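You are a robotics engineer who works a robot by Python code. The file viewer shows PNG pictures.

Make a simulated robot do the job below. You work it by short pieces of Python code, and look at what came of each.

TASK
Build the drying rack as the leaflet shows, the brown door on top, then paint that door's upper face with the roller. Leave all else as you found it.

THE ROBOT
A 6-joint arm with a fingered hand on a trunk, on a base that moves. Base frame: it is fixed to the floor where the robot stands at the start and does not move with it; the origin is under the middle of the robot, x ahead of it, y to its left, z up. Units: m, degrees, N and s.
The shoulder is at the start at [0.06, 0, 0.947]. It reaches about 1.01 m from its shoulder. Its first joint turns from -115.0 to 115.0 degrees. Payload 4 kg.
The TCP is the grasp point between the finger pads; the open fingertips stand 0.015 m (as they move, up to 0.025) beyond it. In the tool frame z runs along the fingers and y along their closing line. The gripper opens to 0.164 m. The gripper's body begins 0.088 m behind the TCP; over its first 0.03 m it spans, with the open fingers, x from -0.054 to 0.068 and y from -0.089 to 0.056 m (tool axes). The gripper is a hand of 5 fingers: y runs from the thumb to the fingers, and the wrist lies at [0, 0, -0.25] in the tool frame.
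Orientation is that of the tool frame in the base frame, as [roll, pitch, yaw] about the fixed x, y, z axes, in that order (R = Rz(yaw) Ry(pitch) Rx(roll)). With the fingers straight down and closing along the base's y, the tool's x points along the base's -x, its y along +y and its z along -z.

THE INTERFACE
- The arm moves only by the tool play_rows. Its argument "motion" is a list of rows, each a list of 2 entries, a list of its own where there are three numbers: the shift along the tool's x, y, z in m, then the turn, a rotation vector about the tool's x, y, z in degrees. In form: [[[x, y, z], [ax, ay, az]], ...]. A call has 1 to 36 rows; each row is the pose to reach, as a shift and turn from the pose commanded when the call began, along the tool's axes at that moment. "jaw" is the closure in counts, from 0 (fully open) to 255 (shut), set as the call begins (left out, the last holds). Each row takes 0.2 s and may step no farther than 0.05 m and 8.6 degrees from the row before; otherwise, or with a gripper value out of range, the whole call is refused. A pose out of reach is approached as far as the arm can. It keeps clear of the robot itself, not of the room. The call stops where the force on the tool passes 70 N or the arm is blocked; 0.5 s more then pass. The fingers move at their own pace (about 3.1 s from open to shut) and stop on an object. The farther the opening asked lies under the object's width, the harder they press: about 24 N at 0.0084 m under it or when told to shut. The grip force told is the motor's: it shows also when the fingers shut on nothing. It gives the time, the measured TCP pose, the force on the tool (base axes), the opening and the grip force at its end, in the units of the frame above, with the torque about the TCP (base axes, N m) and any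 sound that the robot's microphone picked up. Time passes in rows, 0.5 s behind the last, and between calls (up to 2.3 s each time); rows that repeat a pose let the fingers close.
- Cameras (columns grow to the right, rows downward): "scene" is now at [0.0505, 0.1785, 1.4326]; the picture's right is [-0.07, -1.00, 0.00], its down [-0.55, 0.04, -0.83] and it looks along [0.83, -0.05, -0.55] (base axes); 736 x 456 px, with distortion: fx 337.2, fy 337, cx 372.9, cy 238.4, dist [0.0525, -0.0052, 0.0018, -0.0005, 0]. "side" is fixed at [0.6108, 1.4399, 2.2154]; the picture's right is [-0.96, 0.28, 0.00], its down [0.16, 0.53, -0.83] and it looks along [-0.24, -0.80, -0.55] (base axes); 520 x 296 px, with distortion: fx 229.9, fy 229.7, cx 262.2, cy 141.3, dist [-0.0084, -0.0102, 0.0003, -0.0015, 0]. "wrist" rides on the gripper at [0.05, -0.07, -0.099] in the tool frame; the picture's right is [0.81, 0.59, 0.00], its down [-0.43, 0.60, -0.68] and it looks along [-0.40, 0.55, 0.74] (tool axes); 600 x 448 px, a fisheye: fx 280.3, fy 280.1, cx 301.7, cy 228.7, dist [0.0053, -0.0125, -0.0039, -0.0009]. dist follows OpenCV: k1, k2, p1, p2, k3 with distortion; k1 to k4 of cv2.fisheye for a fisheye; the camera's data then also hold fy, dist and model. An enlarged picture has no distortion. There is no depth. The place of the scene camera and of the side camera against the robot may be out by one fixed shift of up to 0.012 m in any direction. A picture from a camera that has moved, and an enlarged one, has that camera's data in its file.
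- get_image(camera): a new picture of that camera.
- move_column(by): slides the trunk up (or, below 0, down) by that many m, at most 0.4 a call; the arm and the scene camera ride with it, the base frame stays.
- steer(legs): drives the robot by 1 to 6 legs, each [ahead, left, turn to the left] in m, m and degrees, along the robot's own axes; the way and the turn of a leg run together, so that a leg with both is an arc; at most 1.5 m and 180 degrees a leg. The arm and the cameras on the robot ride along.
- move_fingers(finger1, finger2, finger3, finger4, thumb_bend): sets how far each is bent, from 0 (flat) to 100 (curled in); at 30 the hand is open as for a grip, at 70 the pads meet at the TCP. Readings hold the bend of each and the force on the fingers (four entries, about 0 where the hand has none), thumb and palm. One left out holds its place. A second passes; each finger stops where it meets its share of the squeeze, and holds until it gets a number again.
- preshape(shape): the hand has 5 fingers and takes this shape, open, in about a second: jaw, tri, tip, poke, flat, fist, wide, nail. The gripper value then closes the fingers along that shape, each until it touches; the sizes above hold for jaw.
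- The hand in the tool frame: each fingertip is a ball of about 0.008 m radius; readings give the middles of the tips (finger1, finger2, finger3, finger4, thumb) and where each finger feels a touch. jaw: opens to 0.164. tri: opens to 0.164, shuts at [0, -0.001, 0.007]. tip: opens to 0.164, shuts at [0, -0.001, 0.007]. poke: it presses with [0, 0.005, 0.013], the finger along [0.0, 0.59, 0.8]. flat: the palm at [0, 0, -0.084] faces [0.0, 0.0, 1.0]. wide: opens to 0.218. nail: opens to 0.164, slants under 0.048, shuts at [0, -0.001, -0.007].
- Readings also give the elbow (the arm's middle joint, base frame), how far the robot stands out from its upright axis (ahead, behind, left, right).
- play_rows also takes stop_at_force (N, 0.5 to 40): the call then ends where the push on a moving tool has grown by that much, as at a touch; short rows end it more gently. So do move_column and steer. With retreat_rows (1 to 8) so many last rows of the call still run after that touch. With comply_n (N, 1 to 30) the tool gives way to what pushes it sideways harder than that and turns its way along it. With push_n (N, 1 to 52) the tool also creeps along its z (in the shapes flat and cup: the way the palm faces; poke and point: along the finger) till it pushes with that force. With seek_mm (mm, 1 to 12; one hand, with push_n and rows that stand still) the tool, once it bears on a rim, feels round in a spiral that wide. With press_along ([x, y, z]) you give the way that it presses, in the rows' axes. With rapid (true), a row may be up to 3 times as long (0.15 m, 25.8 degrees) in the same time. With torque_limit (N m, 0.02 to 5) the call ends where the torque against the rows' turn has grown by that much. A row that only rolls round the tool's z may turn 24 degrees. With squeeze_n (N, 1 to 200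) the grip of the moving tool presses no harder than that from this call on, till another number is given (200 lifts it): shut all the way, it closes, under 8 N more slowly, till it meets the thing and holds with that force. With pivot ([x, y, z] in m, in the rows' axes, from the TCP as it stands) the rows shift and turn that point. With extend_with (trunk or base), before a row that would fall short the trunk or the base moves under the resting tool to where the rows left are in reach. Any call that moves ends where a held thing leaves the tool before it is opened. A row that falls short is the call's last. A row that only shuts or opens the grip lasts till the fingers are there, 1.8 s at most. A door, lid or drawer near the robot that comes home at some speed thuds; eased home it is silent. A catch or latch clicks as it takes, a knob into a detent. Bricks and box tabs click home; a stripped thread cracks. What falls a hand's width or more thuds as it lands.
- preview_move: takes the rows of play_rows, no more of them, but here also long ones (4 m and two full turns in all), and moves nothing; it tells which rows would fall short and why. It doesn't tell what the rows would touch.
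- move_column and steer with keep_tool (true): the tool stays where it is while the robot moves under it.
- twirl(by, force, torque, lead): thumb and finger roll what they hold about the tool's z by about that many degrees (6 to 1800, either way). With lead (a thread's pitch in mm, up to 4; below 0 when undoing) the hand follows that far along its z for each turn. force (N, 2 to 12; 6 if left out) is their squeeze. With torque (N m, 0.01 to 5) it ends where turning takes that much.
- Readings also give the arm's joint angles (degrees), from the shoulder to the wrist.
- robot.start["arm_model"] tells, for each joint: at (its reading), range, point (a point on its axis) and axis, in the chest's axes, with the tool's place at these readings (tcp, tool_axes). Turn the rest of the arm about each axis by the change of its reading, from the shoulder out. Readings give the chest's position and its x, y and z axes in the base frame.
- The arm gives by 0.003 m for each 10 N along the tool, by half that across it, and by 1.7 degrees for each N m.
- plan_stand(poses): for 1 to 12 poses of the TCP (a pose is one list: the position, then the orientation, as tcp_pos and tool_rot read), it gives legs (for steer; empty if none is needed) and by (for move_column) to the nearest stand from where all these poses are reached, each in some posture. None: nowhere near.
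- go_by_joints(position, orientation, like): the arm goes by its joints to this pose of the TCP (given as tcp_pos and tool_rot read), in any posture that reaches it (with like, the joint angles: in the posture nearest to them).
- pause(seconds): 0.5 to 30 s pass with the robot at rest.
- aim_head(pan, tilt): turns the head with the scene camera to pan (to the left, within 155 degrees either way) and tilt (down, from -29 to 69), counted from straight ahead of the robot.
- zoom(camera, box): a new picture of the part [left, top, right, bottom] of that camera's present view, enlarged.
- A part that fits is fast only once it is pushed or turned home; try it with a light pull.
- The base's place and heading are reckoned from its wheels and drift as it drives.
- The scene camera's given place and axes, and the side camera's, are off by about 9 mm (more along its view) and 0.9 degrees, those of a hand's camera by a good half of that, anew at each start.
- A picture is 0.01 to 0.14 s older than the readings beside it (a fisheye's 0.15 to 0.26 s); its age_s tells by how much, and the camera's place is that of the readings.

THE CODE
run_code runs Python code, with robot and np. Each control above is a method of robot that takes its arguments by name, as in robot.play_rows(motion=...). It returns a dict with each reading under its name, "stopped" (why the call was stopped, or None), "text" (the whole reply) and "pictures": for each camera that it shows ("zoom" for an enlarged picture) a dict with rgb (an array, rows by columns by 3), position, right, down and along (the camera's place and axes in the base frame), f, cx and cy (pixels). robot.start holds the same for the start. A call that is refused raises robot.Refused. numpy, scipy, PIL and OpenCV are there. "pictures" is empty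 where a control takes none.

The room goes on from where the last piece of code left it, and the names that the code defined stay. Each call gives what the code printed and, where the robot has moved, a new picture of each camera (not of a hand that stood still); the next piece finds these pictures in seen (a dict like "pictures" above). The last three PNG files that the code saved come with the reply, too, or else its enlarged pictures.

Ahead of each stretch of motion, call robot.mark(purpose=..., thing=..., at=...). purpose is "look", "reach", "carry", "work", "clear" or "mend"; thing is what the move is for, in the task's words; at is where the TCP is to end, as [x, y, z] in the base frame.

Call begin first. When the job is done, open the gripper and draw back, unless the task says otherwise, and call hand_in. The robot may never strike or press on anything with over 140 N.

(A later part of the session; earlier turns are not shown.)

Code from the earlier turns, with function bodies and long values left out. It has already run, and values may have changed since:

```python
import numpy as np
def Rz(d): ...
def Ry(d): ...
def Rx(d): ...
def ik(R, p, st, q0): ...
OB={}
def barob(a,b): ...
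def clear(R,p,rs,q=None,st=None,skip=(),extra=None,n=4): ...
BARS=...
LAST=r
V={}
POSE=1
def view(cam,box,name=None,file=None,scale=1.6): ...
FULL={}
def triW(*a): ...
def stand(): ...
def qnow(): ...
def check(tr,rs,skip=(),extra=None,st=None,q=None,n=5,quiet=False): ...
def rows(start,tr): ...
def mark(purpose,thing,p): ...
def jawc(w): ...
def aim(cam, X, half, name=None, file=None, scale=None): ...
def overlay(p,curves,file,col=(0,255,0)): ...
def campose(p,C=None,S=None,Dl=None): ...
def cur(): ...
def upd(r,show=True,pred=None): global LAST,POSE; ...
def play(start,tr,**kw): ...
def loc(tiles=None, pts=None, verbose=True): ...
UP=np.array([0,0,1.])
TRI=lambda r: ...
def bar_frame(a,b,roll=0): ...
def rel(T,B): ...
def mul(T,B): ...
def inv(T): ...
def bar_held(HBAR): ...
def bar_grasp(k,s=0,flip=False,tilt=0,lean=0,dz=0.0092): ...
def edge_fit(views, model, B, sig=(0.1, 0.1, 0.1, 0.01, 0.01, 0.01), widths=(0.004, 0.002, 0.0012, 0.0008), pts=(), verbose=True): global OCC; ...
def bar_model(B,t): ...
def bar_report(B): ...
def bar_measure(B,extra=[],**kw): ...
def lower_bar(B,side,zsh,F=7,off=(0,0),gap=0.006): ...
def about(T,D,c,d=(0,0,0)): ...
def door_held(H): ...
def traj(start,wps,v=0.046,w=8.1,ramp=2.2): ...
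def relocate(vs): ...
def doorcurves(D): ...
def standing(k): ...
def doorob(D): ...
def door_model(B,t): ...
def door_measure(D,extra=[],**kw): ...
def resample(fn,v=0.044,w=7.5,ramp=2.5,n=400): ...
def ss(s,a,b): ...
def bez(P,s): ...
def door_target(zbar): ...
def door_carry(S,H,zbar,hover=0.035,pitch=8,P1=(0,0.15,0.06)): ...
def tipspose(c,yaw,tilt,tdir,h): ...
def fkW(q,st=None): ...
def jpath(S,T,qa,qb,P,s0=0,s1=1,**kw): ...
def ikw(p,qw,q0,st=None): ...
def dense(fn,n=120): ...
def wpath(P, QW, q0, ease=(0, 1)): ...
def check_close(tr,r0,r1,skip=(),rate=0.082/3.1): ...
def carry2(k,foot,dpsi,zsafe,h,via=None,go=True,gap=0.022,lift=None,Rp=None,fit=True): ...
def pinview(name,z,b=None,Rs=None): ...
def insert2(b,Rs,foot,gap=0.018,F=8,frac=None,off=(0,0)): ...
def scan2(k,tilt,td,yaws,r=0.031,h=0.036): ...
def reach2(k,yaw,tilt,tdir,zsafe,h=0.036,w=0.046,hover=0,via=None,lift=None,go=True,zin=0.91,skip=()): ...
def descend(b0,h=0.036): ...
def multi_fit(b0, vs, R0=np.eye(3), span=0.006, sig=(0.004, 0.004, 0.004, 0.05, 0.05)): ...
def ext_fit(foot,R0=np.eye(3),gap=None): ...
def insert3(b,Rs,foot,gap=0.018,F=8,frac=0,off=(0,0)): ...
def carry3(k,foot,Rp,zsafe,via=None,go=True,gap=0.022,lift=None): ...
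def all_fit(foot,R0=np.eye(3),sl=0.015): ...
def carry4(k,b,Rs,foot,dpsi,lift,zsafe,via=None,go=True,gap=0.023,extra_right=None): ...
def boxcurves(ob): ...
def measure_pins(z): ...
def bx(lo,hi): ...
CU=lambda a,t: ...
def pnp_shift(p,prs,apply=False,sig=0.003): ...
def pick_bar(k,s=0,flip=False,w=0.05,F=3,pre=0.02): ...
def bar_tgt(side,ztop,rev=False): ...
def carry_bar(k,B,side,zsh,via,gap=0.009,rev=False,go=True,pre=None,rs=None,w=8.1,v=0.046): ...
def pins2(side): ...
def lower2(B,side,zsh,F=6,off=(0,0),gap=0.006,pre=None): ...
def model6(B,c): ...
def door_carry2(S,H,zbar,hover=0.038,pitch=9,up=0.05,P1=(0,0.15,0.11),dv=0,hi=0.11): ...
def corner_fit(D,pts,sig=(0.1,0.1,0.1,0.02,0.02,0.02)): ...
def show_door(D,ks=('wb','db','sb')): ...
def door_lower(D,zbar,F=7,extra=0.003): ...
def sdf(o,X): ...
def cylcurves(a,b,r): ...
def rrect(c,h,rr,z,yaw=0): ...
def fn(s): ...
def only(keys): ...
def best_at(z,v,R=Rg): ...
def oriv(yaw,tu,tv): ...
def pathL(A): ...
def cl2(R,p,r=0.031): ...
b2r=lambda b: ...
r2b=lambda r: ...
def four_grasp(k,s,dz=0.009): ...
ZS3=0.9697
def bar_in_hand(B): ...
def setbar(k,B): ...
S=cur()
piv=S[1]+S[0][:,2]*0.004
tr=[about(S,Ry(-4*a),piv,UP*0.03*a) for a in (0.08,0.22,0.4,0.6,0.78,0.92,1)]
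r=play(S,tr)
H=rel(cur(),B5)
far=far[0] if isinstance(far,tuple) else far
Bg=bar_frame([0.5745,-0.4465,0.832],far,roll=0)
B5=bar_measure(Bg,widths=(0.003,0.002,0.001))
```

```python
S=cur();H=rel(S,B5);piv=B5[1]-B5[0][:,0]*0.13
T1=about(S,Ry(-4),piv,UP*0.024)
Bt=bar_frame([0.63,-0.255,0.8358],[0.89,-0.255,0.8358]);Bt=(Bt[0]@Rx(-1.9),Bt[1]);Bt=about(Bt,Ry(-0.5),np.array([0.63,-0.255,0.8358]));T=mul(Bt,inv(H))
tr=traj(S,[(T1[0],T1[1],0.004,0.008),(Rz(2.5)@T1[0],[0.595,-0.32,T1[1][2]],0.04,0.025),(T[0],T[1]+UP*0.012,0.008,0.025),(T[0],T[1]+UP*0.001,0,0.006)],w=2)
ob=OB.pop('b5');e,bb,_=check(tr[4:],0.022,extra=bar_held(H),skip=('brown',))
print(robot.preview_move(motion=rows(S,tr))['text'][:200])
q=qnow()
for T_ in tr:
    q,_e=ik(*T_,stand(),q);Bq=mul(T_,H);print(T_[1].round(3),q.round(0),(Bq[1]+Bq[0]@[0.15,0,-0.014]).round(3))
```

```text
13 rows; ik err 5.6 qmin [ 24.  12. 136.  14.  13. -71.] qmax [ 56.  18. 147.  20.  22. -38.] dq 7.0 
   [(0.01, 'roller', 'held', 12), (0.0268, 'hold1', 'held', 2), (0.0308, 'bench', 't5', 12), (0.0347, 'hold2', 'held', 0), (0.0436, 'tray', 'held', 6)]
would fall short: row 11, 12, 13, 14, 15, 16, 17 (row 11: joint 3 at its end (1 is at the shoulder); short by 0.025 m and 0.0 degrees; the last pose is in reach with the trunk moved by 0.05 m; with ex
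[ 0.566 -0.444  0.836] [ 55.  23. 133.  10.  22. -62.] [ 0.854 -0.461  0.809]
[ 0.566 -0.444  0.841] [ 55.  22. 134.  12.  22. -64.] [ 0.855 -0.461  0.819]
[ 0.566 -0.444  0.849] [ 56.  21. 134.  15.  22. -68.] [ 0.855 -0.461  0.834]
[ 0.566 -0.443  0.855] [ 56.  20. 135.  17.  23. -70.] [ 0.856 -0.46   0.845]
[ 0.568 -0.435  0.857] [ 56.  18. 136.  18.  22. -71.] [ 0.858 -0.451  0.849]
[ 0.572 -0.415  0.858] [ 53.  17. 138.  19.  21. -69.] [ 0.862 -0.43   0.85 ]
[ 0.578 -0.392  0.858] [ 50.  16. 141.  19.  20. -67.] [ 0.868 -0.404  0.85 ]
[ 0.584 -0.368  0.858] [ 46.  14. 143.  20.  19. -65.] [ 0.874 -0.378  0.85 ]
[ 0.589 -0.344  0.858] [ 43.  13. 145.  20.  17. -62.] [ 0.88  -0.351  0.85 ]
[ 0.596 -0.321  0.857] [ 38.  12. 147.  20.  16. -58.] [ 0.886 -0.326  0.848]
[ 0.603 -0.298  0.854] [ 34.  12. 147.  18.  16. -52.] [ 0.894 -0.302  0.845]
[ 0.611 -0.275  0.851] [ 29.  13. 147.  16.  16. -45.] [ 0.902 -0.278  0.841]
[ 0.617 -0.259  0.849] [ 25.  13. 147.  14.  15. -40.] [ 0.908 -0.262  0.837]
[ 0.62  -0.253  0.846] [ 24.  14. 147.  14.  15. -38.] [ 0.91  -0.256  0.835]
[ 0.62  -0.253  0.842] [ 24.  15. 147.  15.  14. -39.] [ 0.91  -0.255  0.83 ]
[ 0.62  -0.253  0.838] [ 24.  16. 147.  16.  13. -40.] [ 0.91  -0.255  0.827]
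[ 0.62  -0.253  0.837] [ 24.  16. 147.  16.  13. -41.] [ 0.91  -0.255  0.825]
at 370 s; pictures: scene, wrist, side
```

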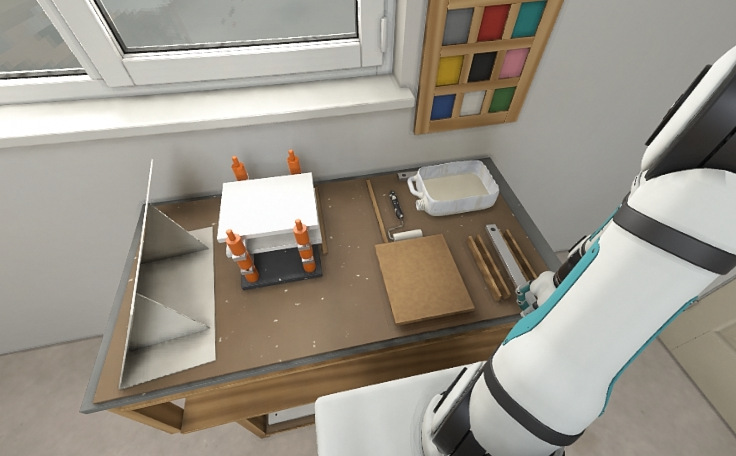

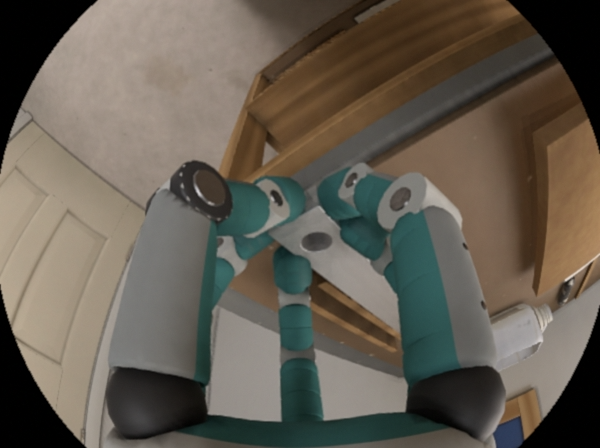

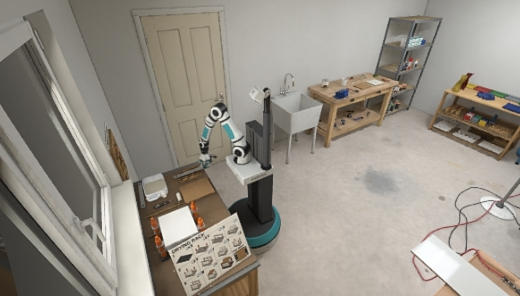

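```python
n_=np.array([0.665,-0.285,0.8358]);Bt=bar_frame(n_,n_+Rz(18)@[0.26,0,0]);Bt=(Bt[0]@Ry(-0.5)@Rx(-1.9),Bt[1]+UP*0.001);T=mul(Bt,inv(H))
tr=traj(S,[(T1[0],T1[1],0.004,0.008),(Rz(14)@T1[0],[0.61,-0.34,T1[1][2]],0.04,0.025),(T[0],T[1]+UP*0.012,0.008,0.025),(T[0],T[1]+UP*0.001,0,0.006)],w=3)
e,bb,_=check(tr[4:],0.022,extra=bar_held(H),skip=('brown',))
pv=robot.preview_move(motion=rows(S,tr))['text'];print(pv[:200])
if e<0.5 and bb[0][0]>0.004 and pv.startswith('every'):
    mark('mend','bar',T[1]);r=play(S,tr);print(r['fingertips']);loc()
    B5=bar_measure(mul(cur(),H),widths=(0.006,0.003,0.002,0.001))
```

```text
13 rows; ik err 0.0 qmin [ 28.  15. 135.  18.  17. -72.] qmax [ 56.  20. 142.  20.  23. -64.] dq 4.0 
   [(0.0096, 'roller', 'held', 12), (0.0268, 'hold1', 'held', 1), (0.0307, 'bench', 't5', 12), (0.0344, 'hold2', 'held', 0), (0.0442, 'tray', 'held', 5)]
every row is in reach
fingertips at the last pose, as now bent (base frame): [[0.691, -0.106, 0.832], [0.704, -0.097, 0.836], [0.726, -0.127, 0.836], [0.705, -0.14, 0.831], [0.689, -0.127, 0.833]]
t 374.2 stop None p [ 0.6541 -0.2857  0.8377] F [-1.5  0.2  3.2] M [-0.12  0.19 -0.03] w 0.0345 gf 24.0 bend [66.0, 64.0, 63.0, 65.0, 64.0] ff [30.9, 22.3, 24.4, 33.8, 10.8, 0.0] q [ 28.   18.9 140.5  19.8  16.3 -66. ] chest z 1.1297
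   read-pred [-0.1  0.3  2.1] [-0.4  -0.29  0.1 ]
   >> ['touch: [[0.0127, -0.0016, 0.0047], [0.0122, 0.0154, 0.0048], [-0.016, 0.016, 0.0048], [-0.015, -0.0093, 0.0046], [-0.0008, -0.0104, 0.0034]]']
   off target [-0.3  0.2  1. ]
[[0.0179, -0.002, 0.0046], [0.0167, 0.016, 0.0029], [-0.0198, 0.0154, 0.0034], [-0.0191, -0.0098, 0.0038], [0.0005, -0.0146, 0.0025]]
   loc 2 specks rms 0.31 delta [-0.4  0.7  0. ] [ 0.01 -0.03  0.1 ] sd [1.1 1.4 0.9] p [ 0.6537 -0.285   0.8377]
  edges [44, 125, 100] med 0.4 moved [-0.  -1.8 -1.2] [ 1.43  0.52 -1.43]
  holes [ 0.6638 -0.2826  0.8376] [ 0.9129 -0.208   0.8381] roll -0.7 pitch 0.1
at 374 s; pictures: scene, wrist, side, z1.png, z2.png, z3.png
```

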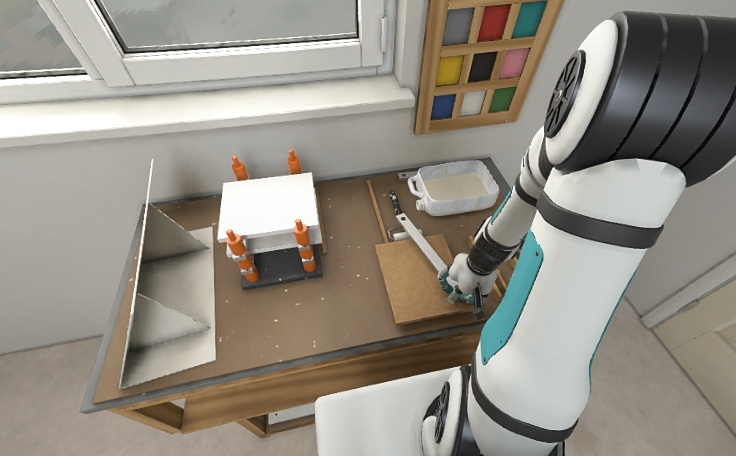

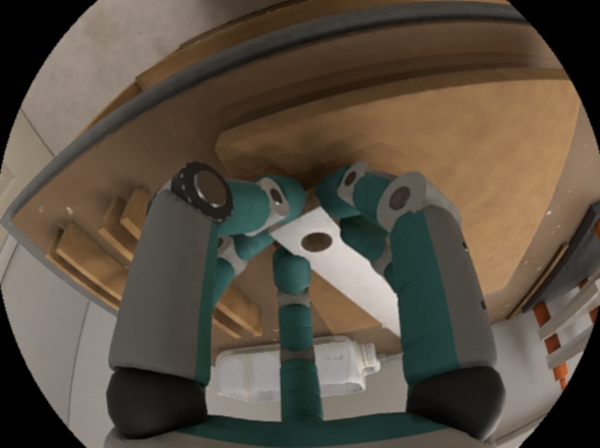

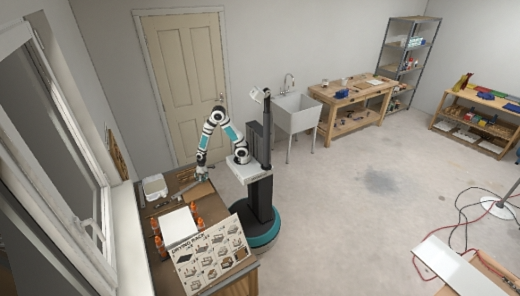

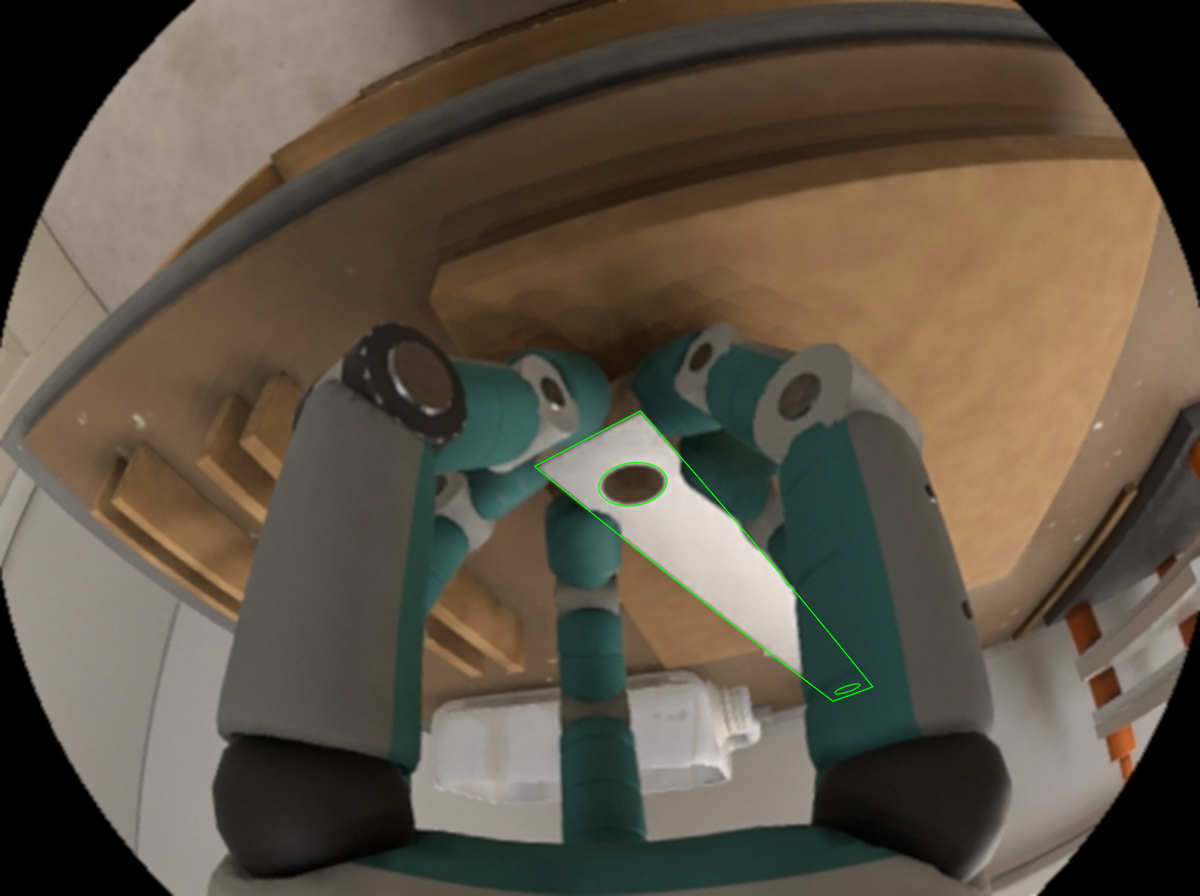

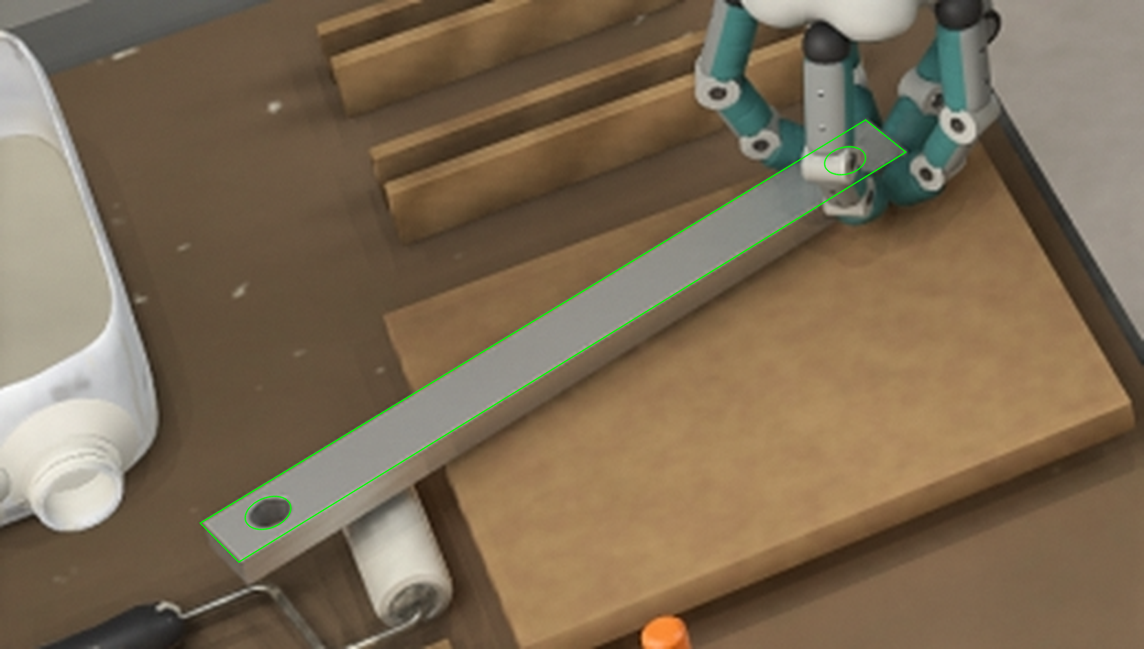

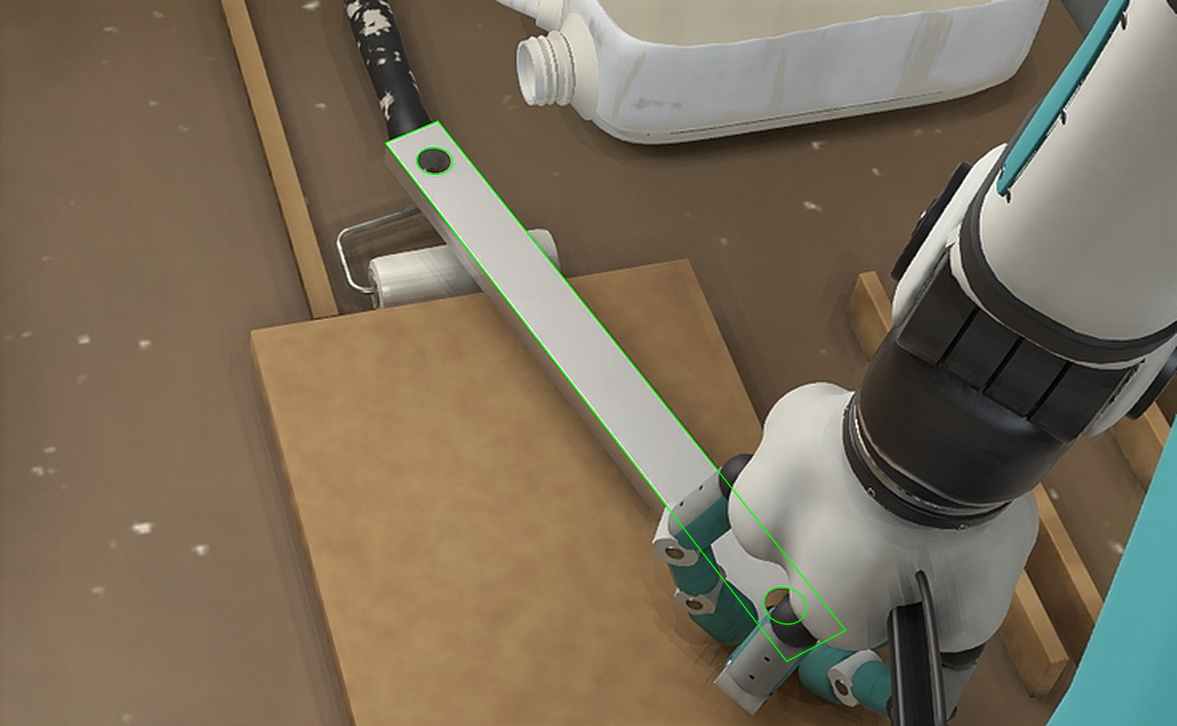

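```python
S=cur();mark('clear','bar',S[1]+UP*0.04)
r=play(S,[(S[0],S[1]+UP*d) for d in (0.001,0.002,0.003,0.004)],jaw=jawc(0.07));print(r['finger forces'])
S=cur()
if max(r['finger forces'])<1.5:
    r=play(S,traj(S,[(None,S[1]+[0.012,0.004,0.042],0)],v=0.02,ramp=1.5))
    B5=edge_fit([aim('side',B5[1],0.22,'db'),aim('scene',B5[1],0.22,'sb')],bar_model,B5,sig=(0.01,0.01,0.05,0.005,0.005,0.003),widths=(0.004,0.002,0.001));bar_report(B5)
    BARS['b5']=(B5[1]-B5[0][:,0]*0.13,B5[1]+B5[0][:,0]*0.13);BARS['b5']=tuple(np.r_[x[:2],0.836] for x in BARS['b5']);OB['b5']=barob(*BARS['b5'])
    for k,f_ in(('sb','z1.png'),('db','z2.png')): overlay(V[k],[c@B5[0].T+B5[1] for c in bar_model(B5,campose(V[k])[1])],f_)
    Rg,pg=bar_grasp('b5');S=cur();tr=traj(S,[(Rg,pg+UP*0.036,0)])
    print(clear(*S,TRI(0.09))[:3]);e,bb,_=check(tr,TRI(0.033));print(clear(Rg,pg,TRI(0.033),skip=('brown',))[:3])
```

```text
t 375.5 stop None p [ 0.6543 -0.2856  0.8419] F [1.7 0.5 5.5] M [-0.02  0.15  0.03] w 0.069 gf 0.1 bend [54.0, 52.0, 51.0, 54.0, 54.0] ff [0.0, 0.0, 0.0, 0.0, 5.5, 0.1] q [ 28.2  18.3 140.3  19.2  17.3 -65.5] chest z 1.1297
   read-pred [0.6 0.2 0.5] [-0.02 -0.1  -0.02]
   >> ['touch: [-, -, -, -, [-0.0009, -0.0374, 0.013]]']
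   off target [ 0.3 -0.1  0.2]
[0.0, 0.0, 0.0, 0.0, 5.5, 0.1]
at 375 s; pictures: scene, wrist, side
```

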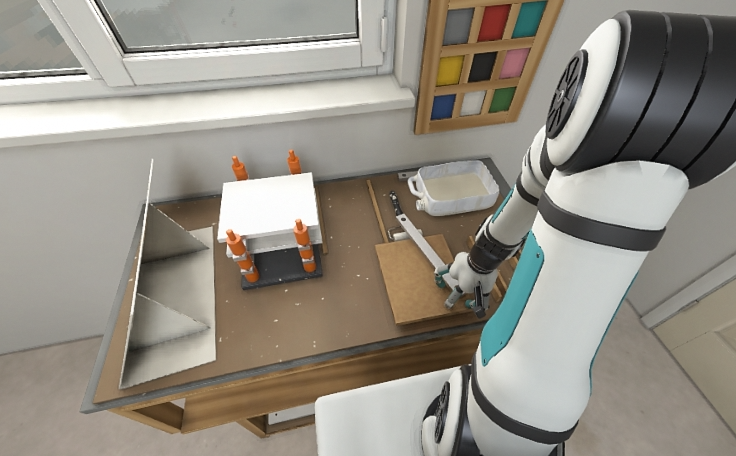

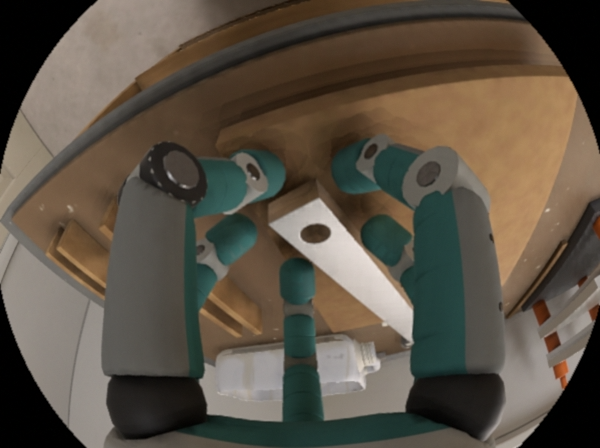

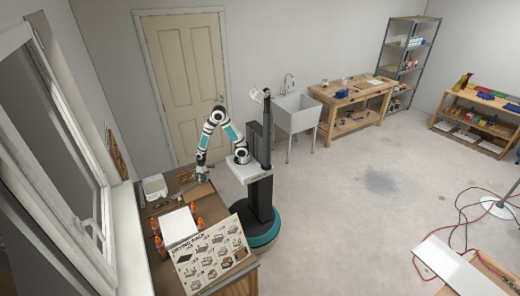

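```python
S=cur();r=play(S,traj(S,[(None,S[1]+[0.004,0.001,0.02],0.008,0.02),(Ry(4)@Rz(20)@S[0],S[1]+[0.04,0.012,0.05],0)],v=0.03,ramp=1.5))
B5=edge_fit([aim('side',B5[1],0.22,'db'),aim('scene',B5[1],0.22,'sb')],bar_model,B5,sig=(0.01,0.01,0.05,0.005,0.005,0.003),widths=(0.004,0.002,0.001));bar_report(B5)
BARS['b5']=(B5[1]-B5[0][:,0]*0.13,B5[1]+B5[0][:,0]*0.13);BARS['b5']=tuple(np.r_[x[:2],0.836] for x in BARS['b5']);OB['b5']=barob(*BARS['b5'])
for k,f_ in(('sb','z1.png'),('db','z2.png')): overlay(V[k],[c@B5[0].T+B5[1] for c in bar_model(B5,campose(V[k])[1])]+boxcurves(OB['brown']),f_)
Rg,pg=bar_grasp('b5');S=cur();tr=traj(S,[(Rg,pg+UP*0.036,0)])
print(clear(*S,TRI(0.09))[:3]);e,bb,_=check(tr,TRI(0.033));print(clear(Rg,pg,TRI(0.033),skip=('brown',))[:3],OB['b5'])
```

```text
t 377.2 stop None p [ 0.6949 -0.2737  0.8892] F [ 0.6 -0.1  0.9] M [ 0.02 -0.01 -0.01] w 0.0712 gf 0.0 bend [53.0, 53.0, 53.0, 53.0, 53.0] ff [0.0, 0.1, 0.1, 0.0, 0.0, 0.0] q [ 23.3  16.3 130.9   8.8  33.5 -69.4] chest z 1.1296
   off target [ 0.9 -0.6 -2.7]
  edges [125, 128] med 0.39 moved [ 0.9 -1.8 -4.9] [ 0.11 -0.31  0.15]
  holes [ 0.6653 -0.2844  0.8321] [ 0.9142 -0.2092  0.834 ] roll -0.6 pitch 0.4
[(0.0399, 'b5', 't3'), (0.0484, 'brown', 't5'), (0.066, 'hold1', 't4')]
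11 rows; ik err 0.0 qmin [  13.   17.  116.   -0.   34. -120.] qmax [ 23.  28. 130.   8.  36. -70.] dq 6.0 
   [(0.0241, 'b5', 't2', 10), (0.0349, 'brown', 't2', 10), (0.0646, 'roller', 't4', 8), (0.0652, 'tray', 't4', 8), (0.0657, 'hold1', 't4', 1)]
[(0.0062, 'b5', 't2'), (0.0338, 'bench', 't2'), (0.034, 'roller', 't4')] ('b', array([ 0.7898, -0.2468,  0.829 ]), array([[ 0.9571, -0.2896,  0.    ],
       [ 0.2896,  0.9571, -0.    ],
       [ 0.    ,  0.    ,  1.    ]]), array([0.15  , 0.0145, 0.007 ]))
at 377 s; pictures: scene, wrist, side, z1.png, z2.png
```

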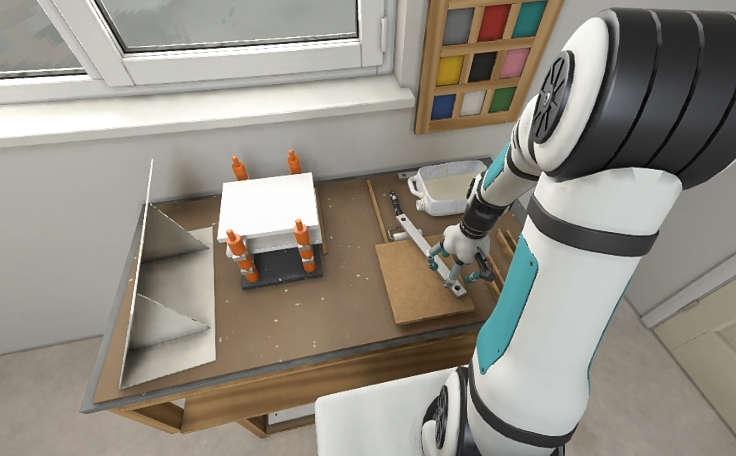

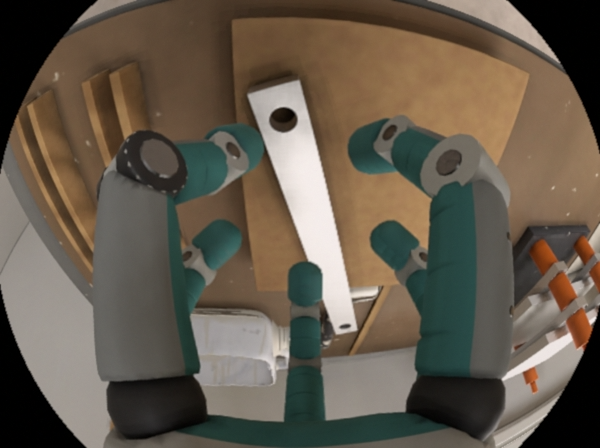

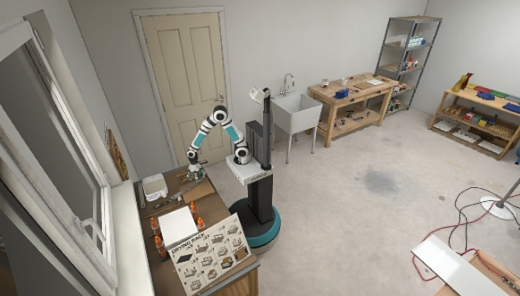

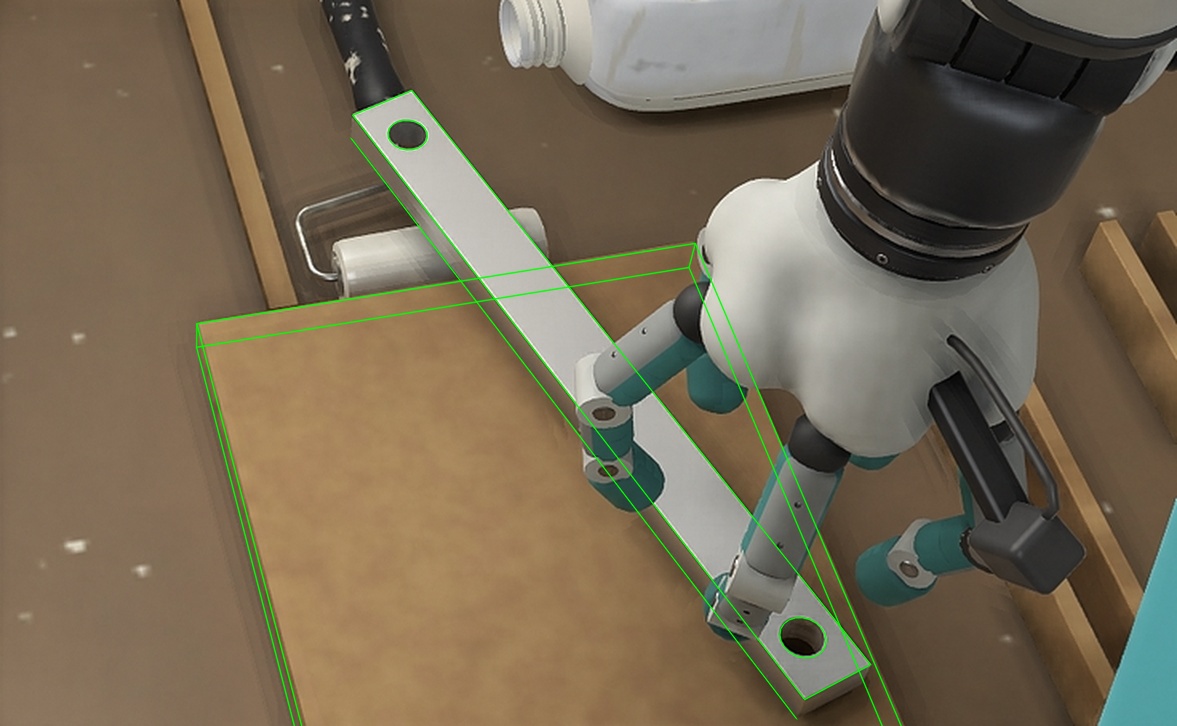

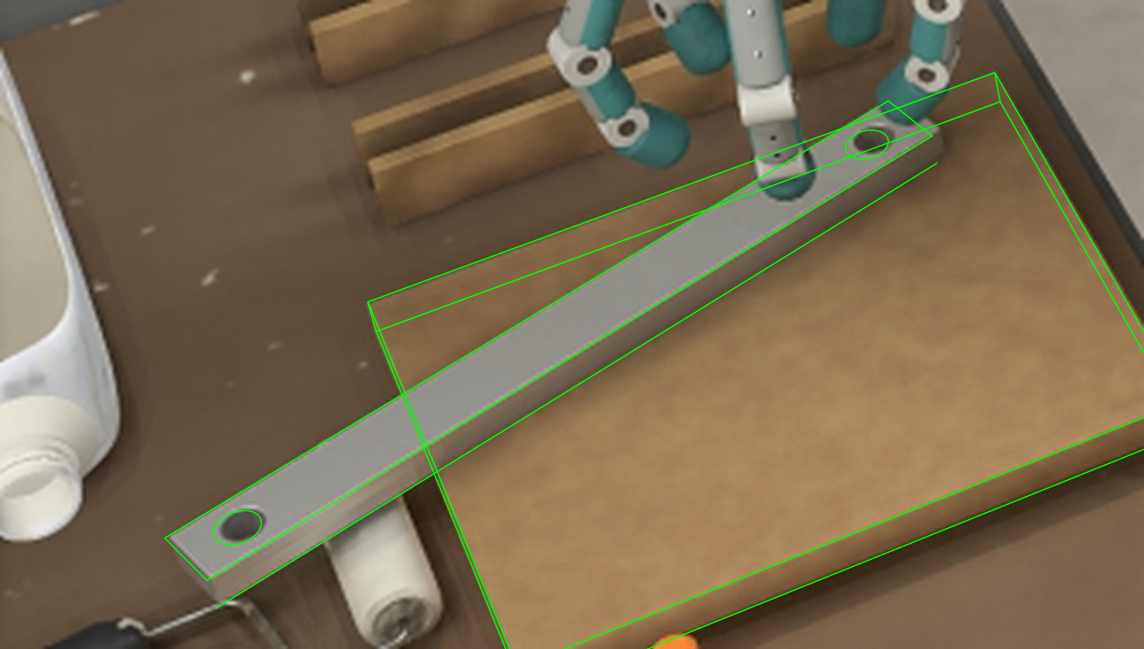

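```python
mark('reach','bar',pg)
upd(robot.preshape(shape='tri'),show=False)
S=cur();r=play(S,tr,jaw=jawc(0.05));loc();print(r['fingertips'])
B5=bar_measure(bar_frame(*BARS['b5']),sig=(0.005,0.005,0.02,0.004,0.004,0.001))
Bw=edge_fit([V['wb']],bar_model,B5,sig=(0.003,0.003,0.02,0.003,0.003,0.001));bar_report(Bw)
```

```text
t 381.4 stop None p [ 0.789  -0.2445  0.8735] F [-0.3  0.1 -0.5] M [ 0.01 -0.02 -0.01] w 0.0487 gf 0.1 bend [2.0, 58.0, 58.0, 0.0, 58.0] ff [0.0, 0.1, 0.0, 0.1, 0.0, 0.0] q [  12.9   27.1  116.2    0.3   36.7 -120.2] chest z 1.1302
   read-pred [0.1 0.4 1. ] [0.1  0.03 0.33]
   off target [-0.1  0.1  0.5]
   loc: too few specks
[[0.1095, -0.0358, -0.0078], [0.0187, 0.026, 0.0066], [-0.0192, 0.0271, 0.0066], [-0.113, -0.0359, -0.0112], [0.0001, -0.0329, 0.0071]]
  edges [54, 122, 99] med 0.45 moved [-0.6  0.4 -2.3] [-0.42 -0.12 -0.18]
  holes [ 0.6645 -0.2838  0.8334] [ 0.9136 -0.2093  0.834 ] roll -0.4 pitch 0.1
  edges [54] med 0.18 moved [-0.1 -0.2 -0.5] [ 0.07  0.01 -0.38]
  holes [ 0.6642 -0.2832  0.833 ] [ 0.9138 -0.2103  0.8335] roll -0.4 pitch 0.1
at 381 s; pictures: scene, wrist, side, z1.png, z2.png, z3.png
```

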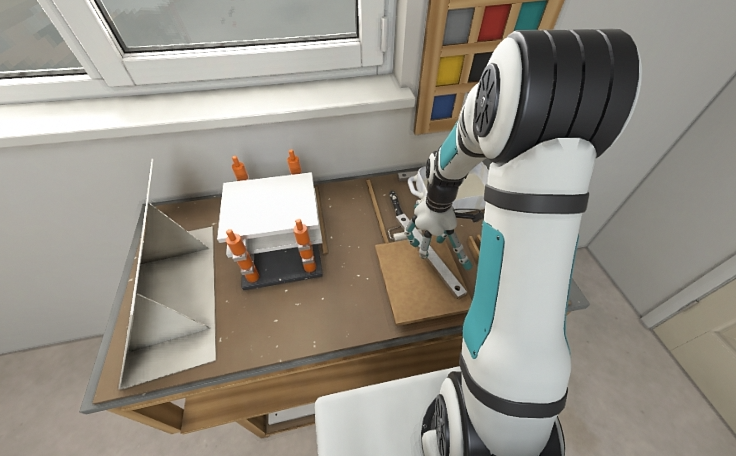

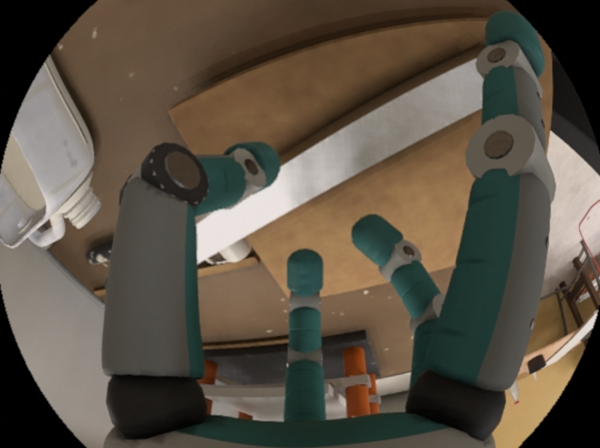

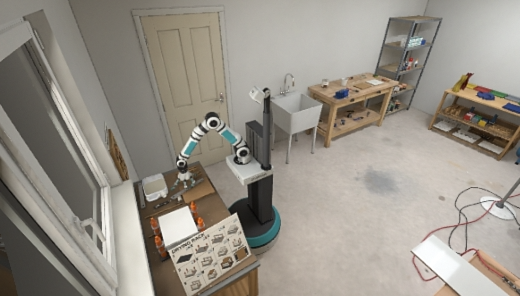

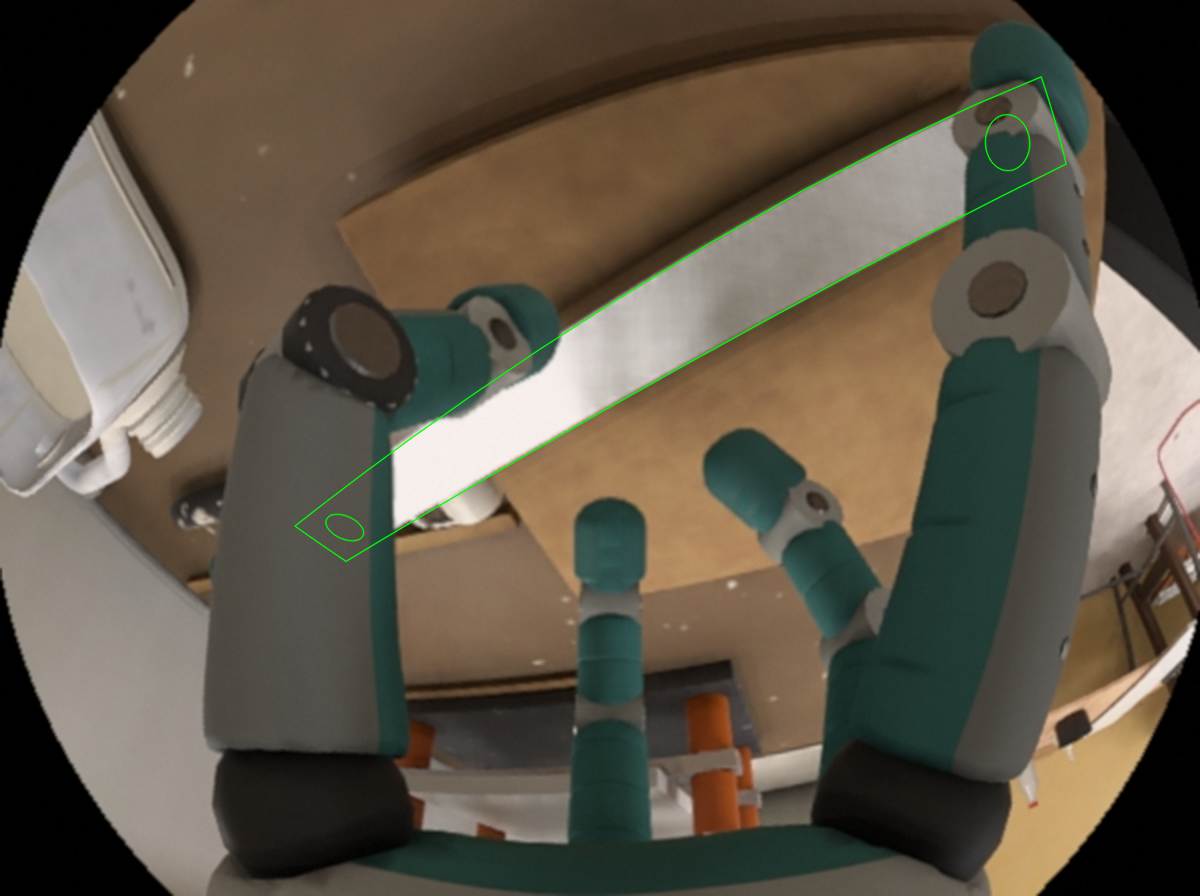

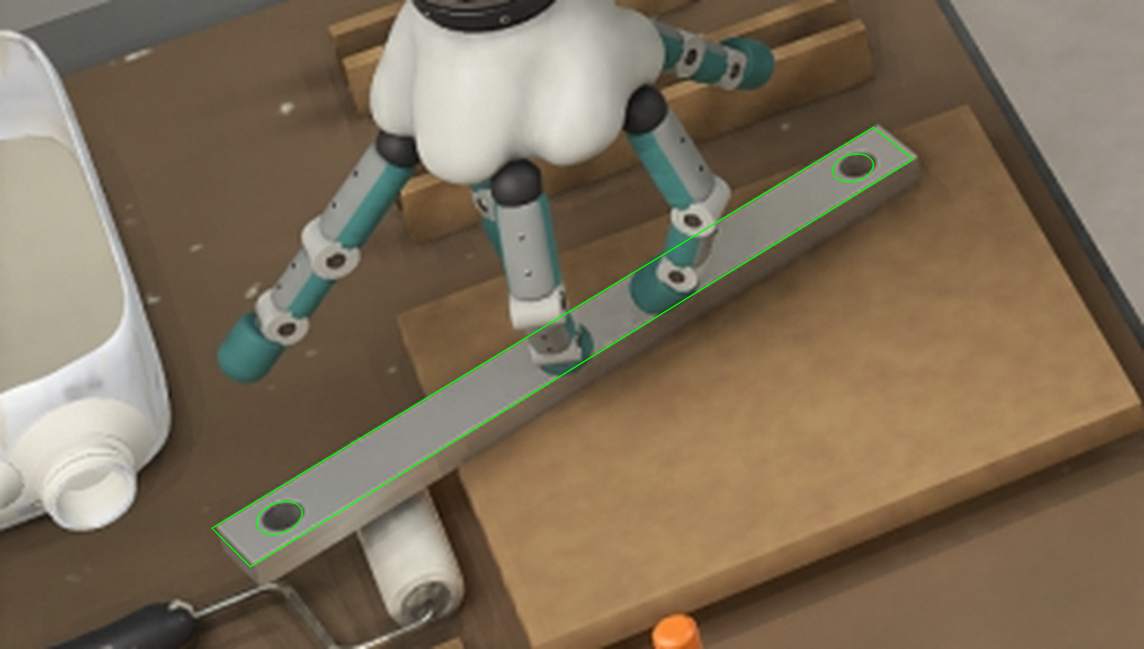

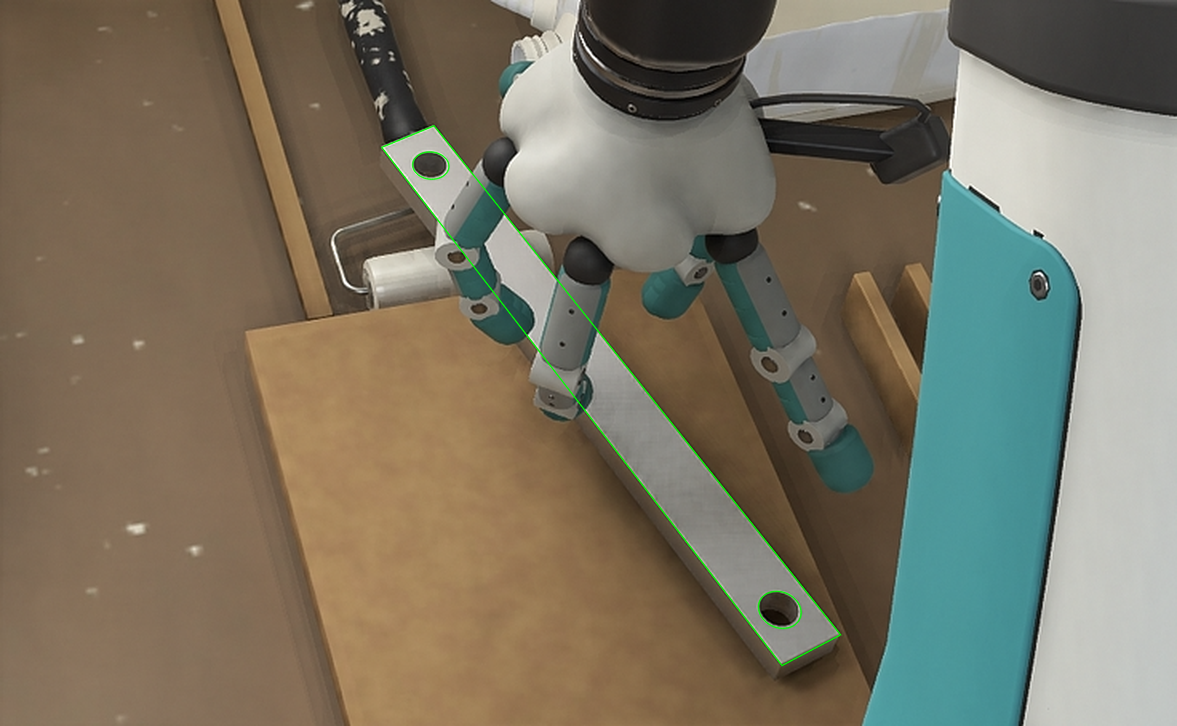

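```python
BARS['b5']=tuple(np.r_[(Bw[1]+sg*Bw[0][:,0]*0.13)[:2],0.8345] for sg in(-1,1))
r=pick_bar('b5',w=0.05)
B5=bar_measure(bar_frame(*BARS['b5']),sig=(0.03,0.005,0.03,0.004,0.004,0.001))
via=lambda S,T:[(None,S[1]+[-0.005,0,0.07],0.03),(T[0],[0.86,-0.10,1.04],0.08),(T[0],T[1]+[-0.004,-0.01,0.012],0.03)]
carry_bar('b5',B5,'l',ZS3,via,go=False)
```

```text
t 383.7 stop stopped in row 8: the force on the tool changed by as much as was asked; the commanded pose now lies on the row's line, as far along as the tool got p [ 0.7883 -0.2462  0.84  ] F [0.1 0.9 0.4] M [ 0.01  0.05 -0.01] w 0.0494 gf 0.1 bend [1.0, 58.0, 58.0, 0.0, 58.0] ff [0.0, 0.0, 0.3, 0.0, 0.1, 0.1] q [  13.1   31.5  115.9    0.3   32.6 -119.9] chest z 1.1302
   >> ["stopped in row 8: the force on the tool changed by as much as was asked; the commanded pose now lies on the row's line, as far along as the tool got"]
   off target [-0.1 -1.6  7.5]
t 385.6 stop None p [ 0.7876 -0.2459  0.8403] F [ 0.3 -0.5  0.7] M [ 0.02 -0.01  0.01] w 0.0255 gf 24.0 bend [16.0, 66.0, 66.0, 17.0, 63.0] ff [0.1, 10.8, 12.9, 0.0, 23.7, 0.1] q [  13.    31.4  116.2    0.3   32.5 -119.8] chest z 1.1302
   read-pred [-1.6  0.8 -0. ] [-0.06 -0.01  0.05]
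   >> ['mean force: [0.1, 0.22, 0.23]', 'touch: [-, [0.0085, 0.011, 0.0047], [-0.0083, 0.0113, 0.006], -, [0.0009, -0.0167, 0.0058]]']
   off target [-0.7  0.3 -0. ]
[[0.1, -0.033, -0.0002], [0.0088, 0.0152, 0.0045], [-0.0081, 0.0166, 0.006], [-0.0999, -0.0321, 0.0007], [0.0002, -0.0228, 0.0065]]
   loc: too few specks
  edges [43, 130, 82] med 0.35 moved [-1.1 -0.7  0.4] [ 0.89 -0.06  1.11]
  holes [ 0.6641 -0.2866  0.8347] [ 0.9122 -0.2089  0.835 ] roll 0.9 pitch 0.1
16 rows; ik err 2.3 qmin [ -31.   19.   43.   -1.   37. -120.] qmax [ 13.  55. 117.   0.  81. -58.] dq 10.0 
   [(0.0091, 'fl3', 'held', 15), (0.0091, 'nl3', 'held', 15), (0.0219, 'nr3', 'held', 10), (0.0291, 'fr3', 'held', 10), (0.0379, 'brown', 'held', 0)]
NOT MOVED
at 386 s; pictures: scene, wrist, side, z1.png, z2.png, z3.png
```

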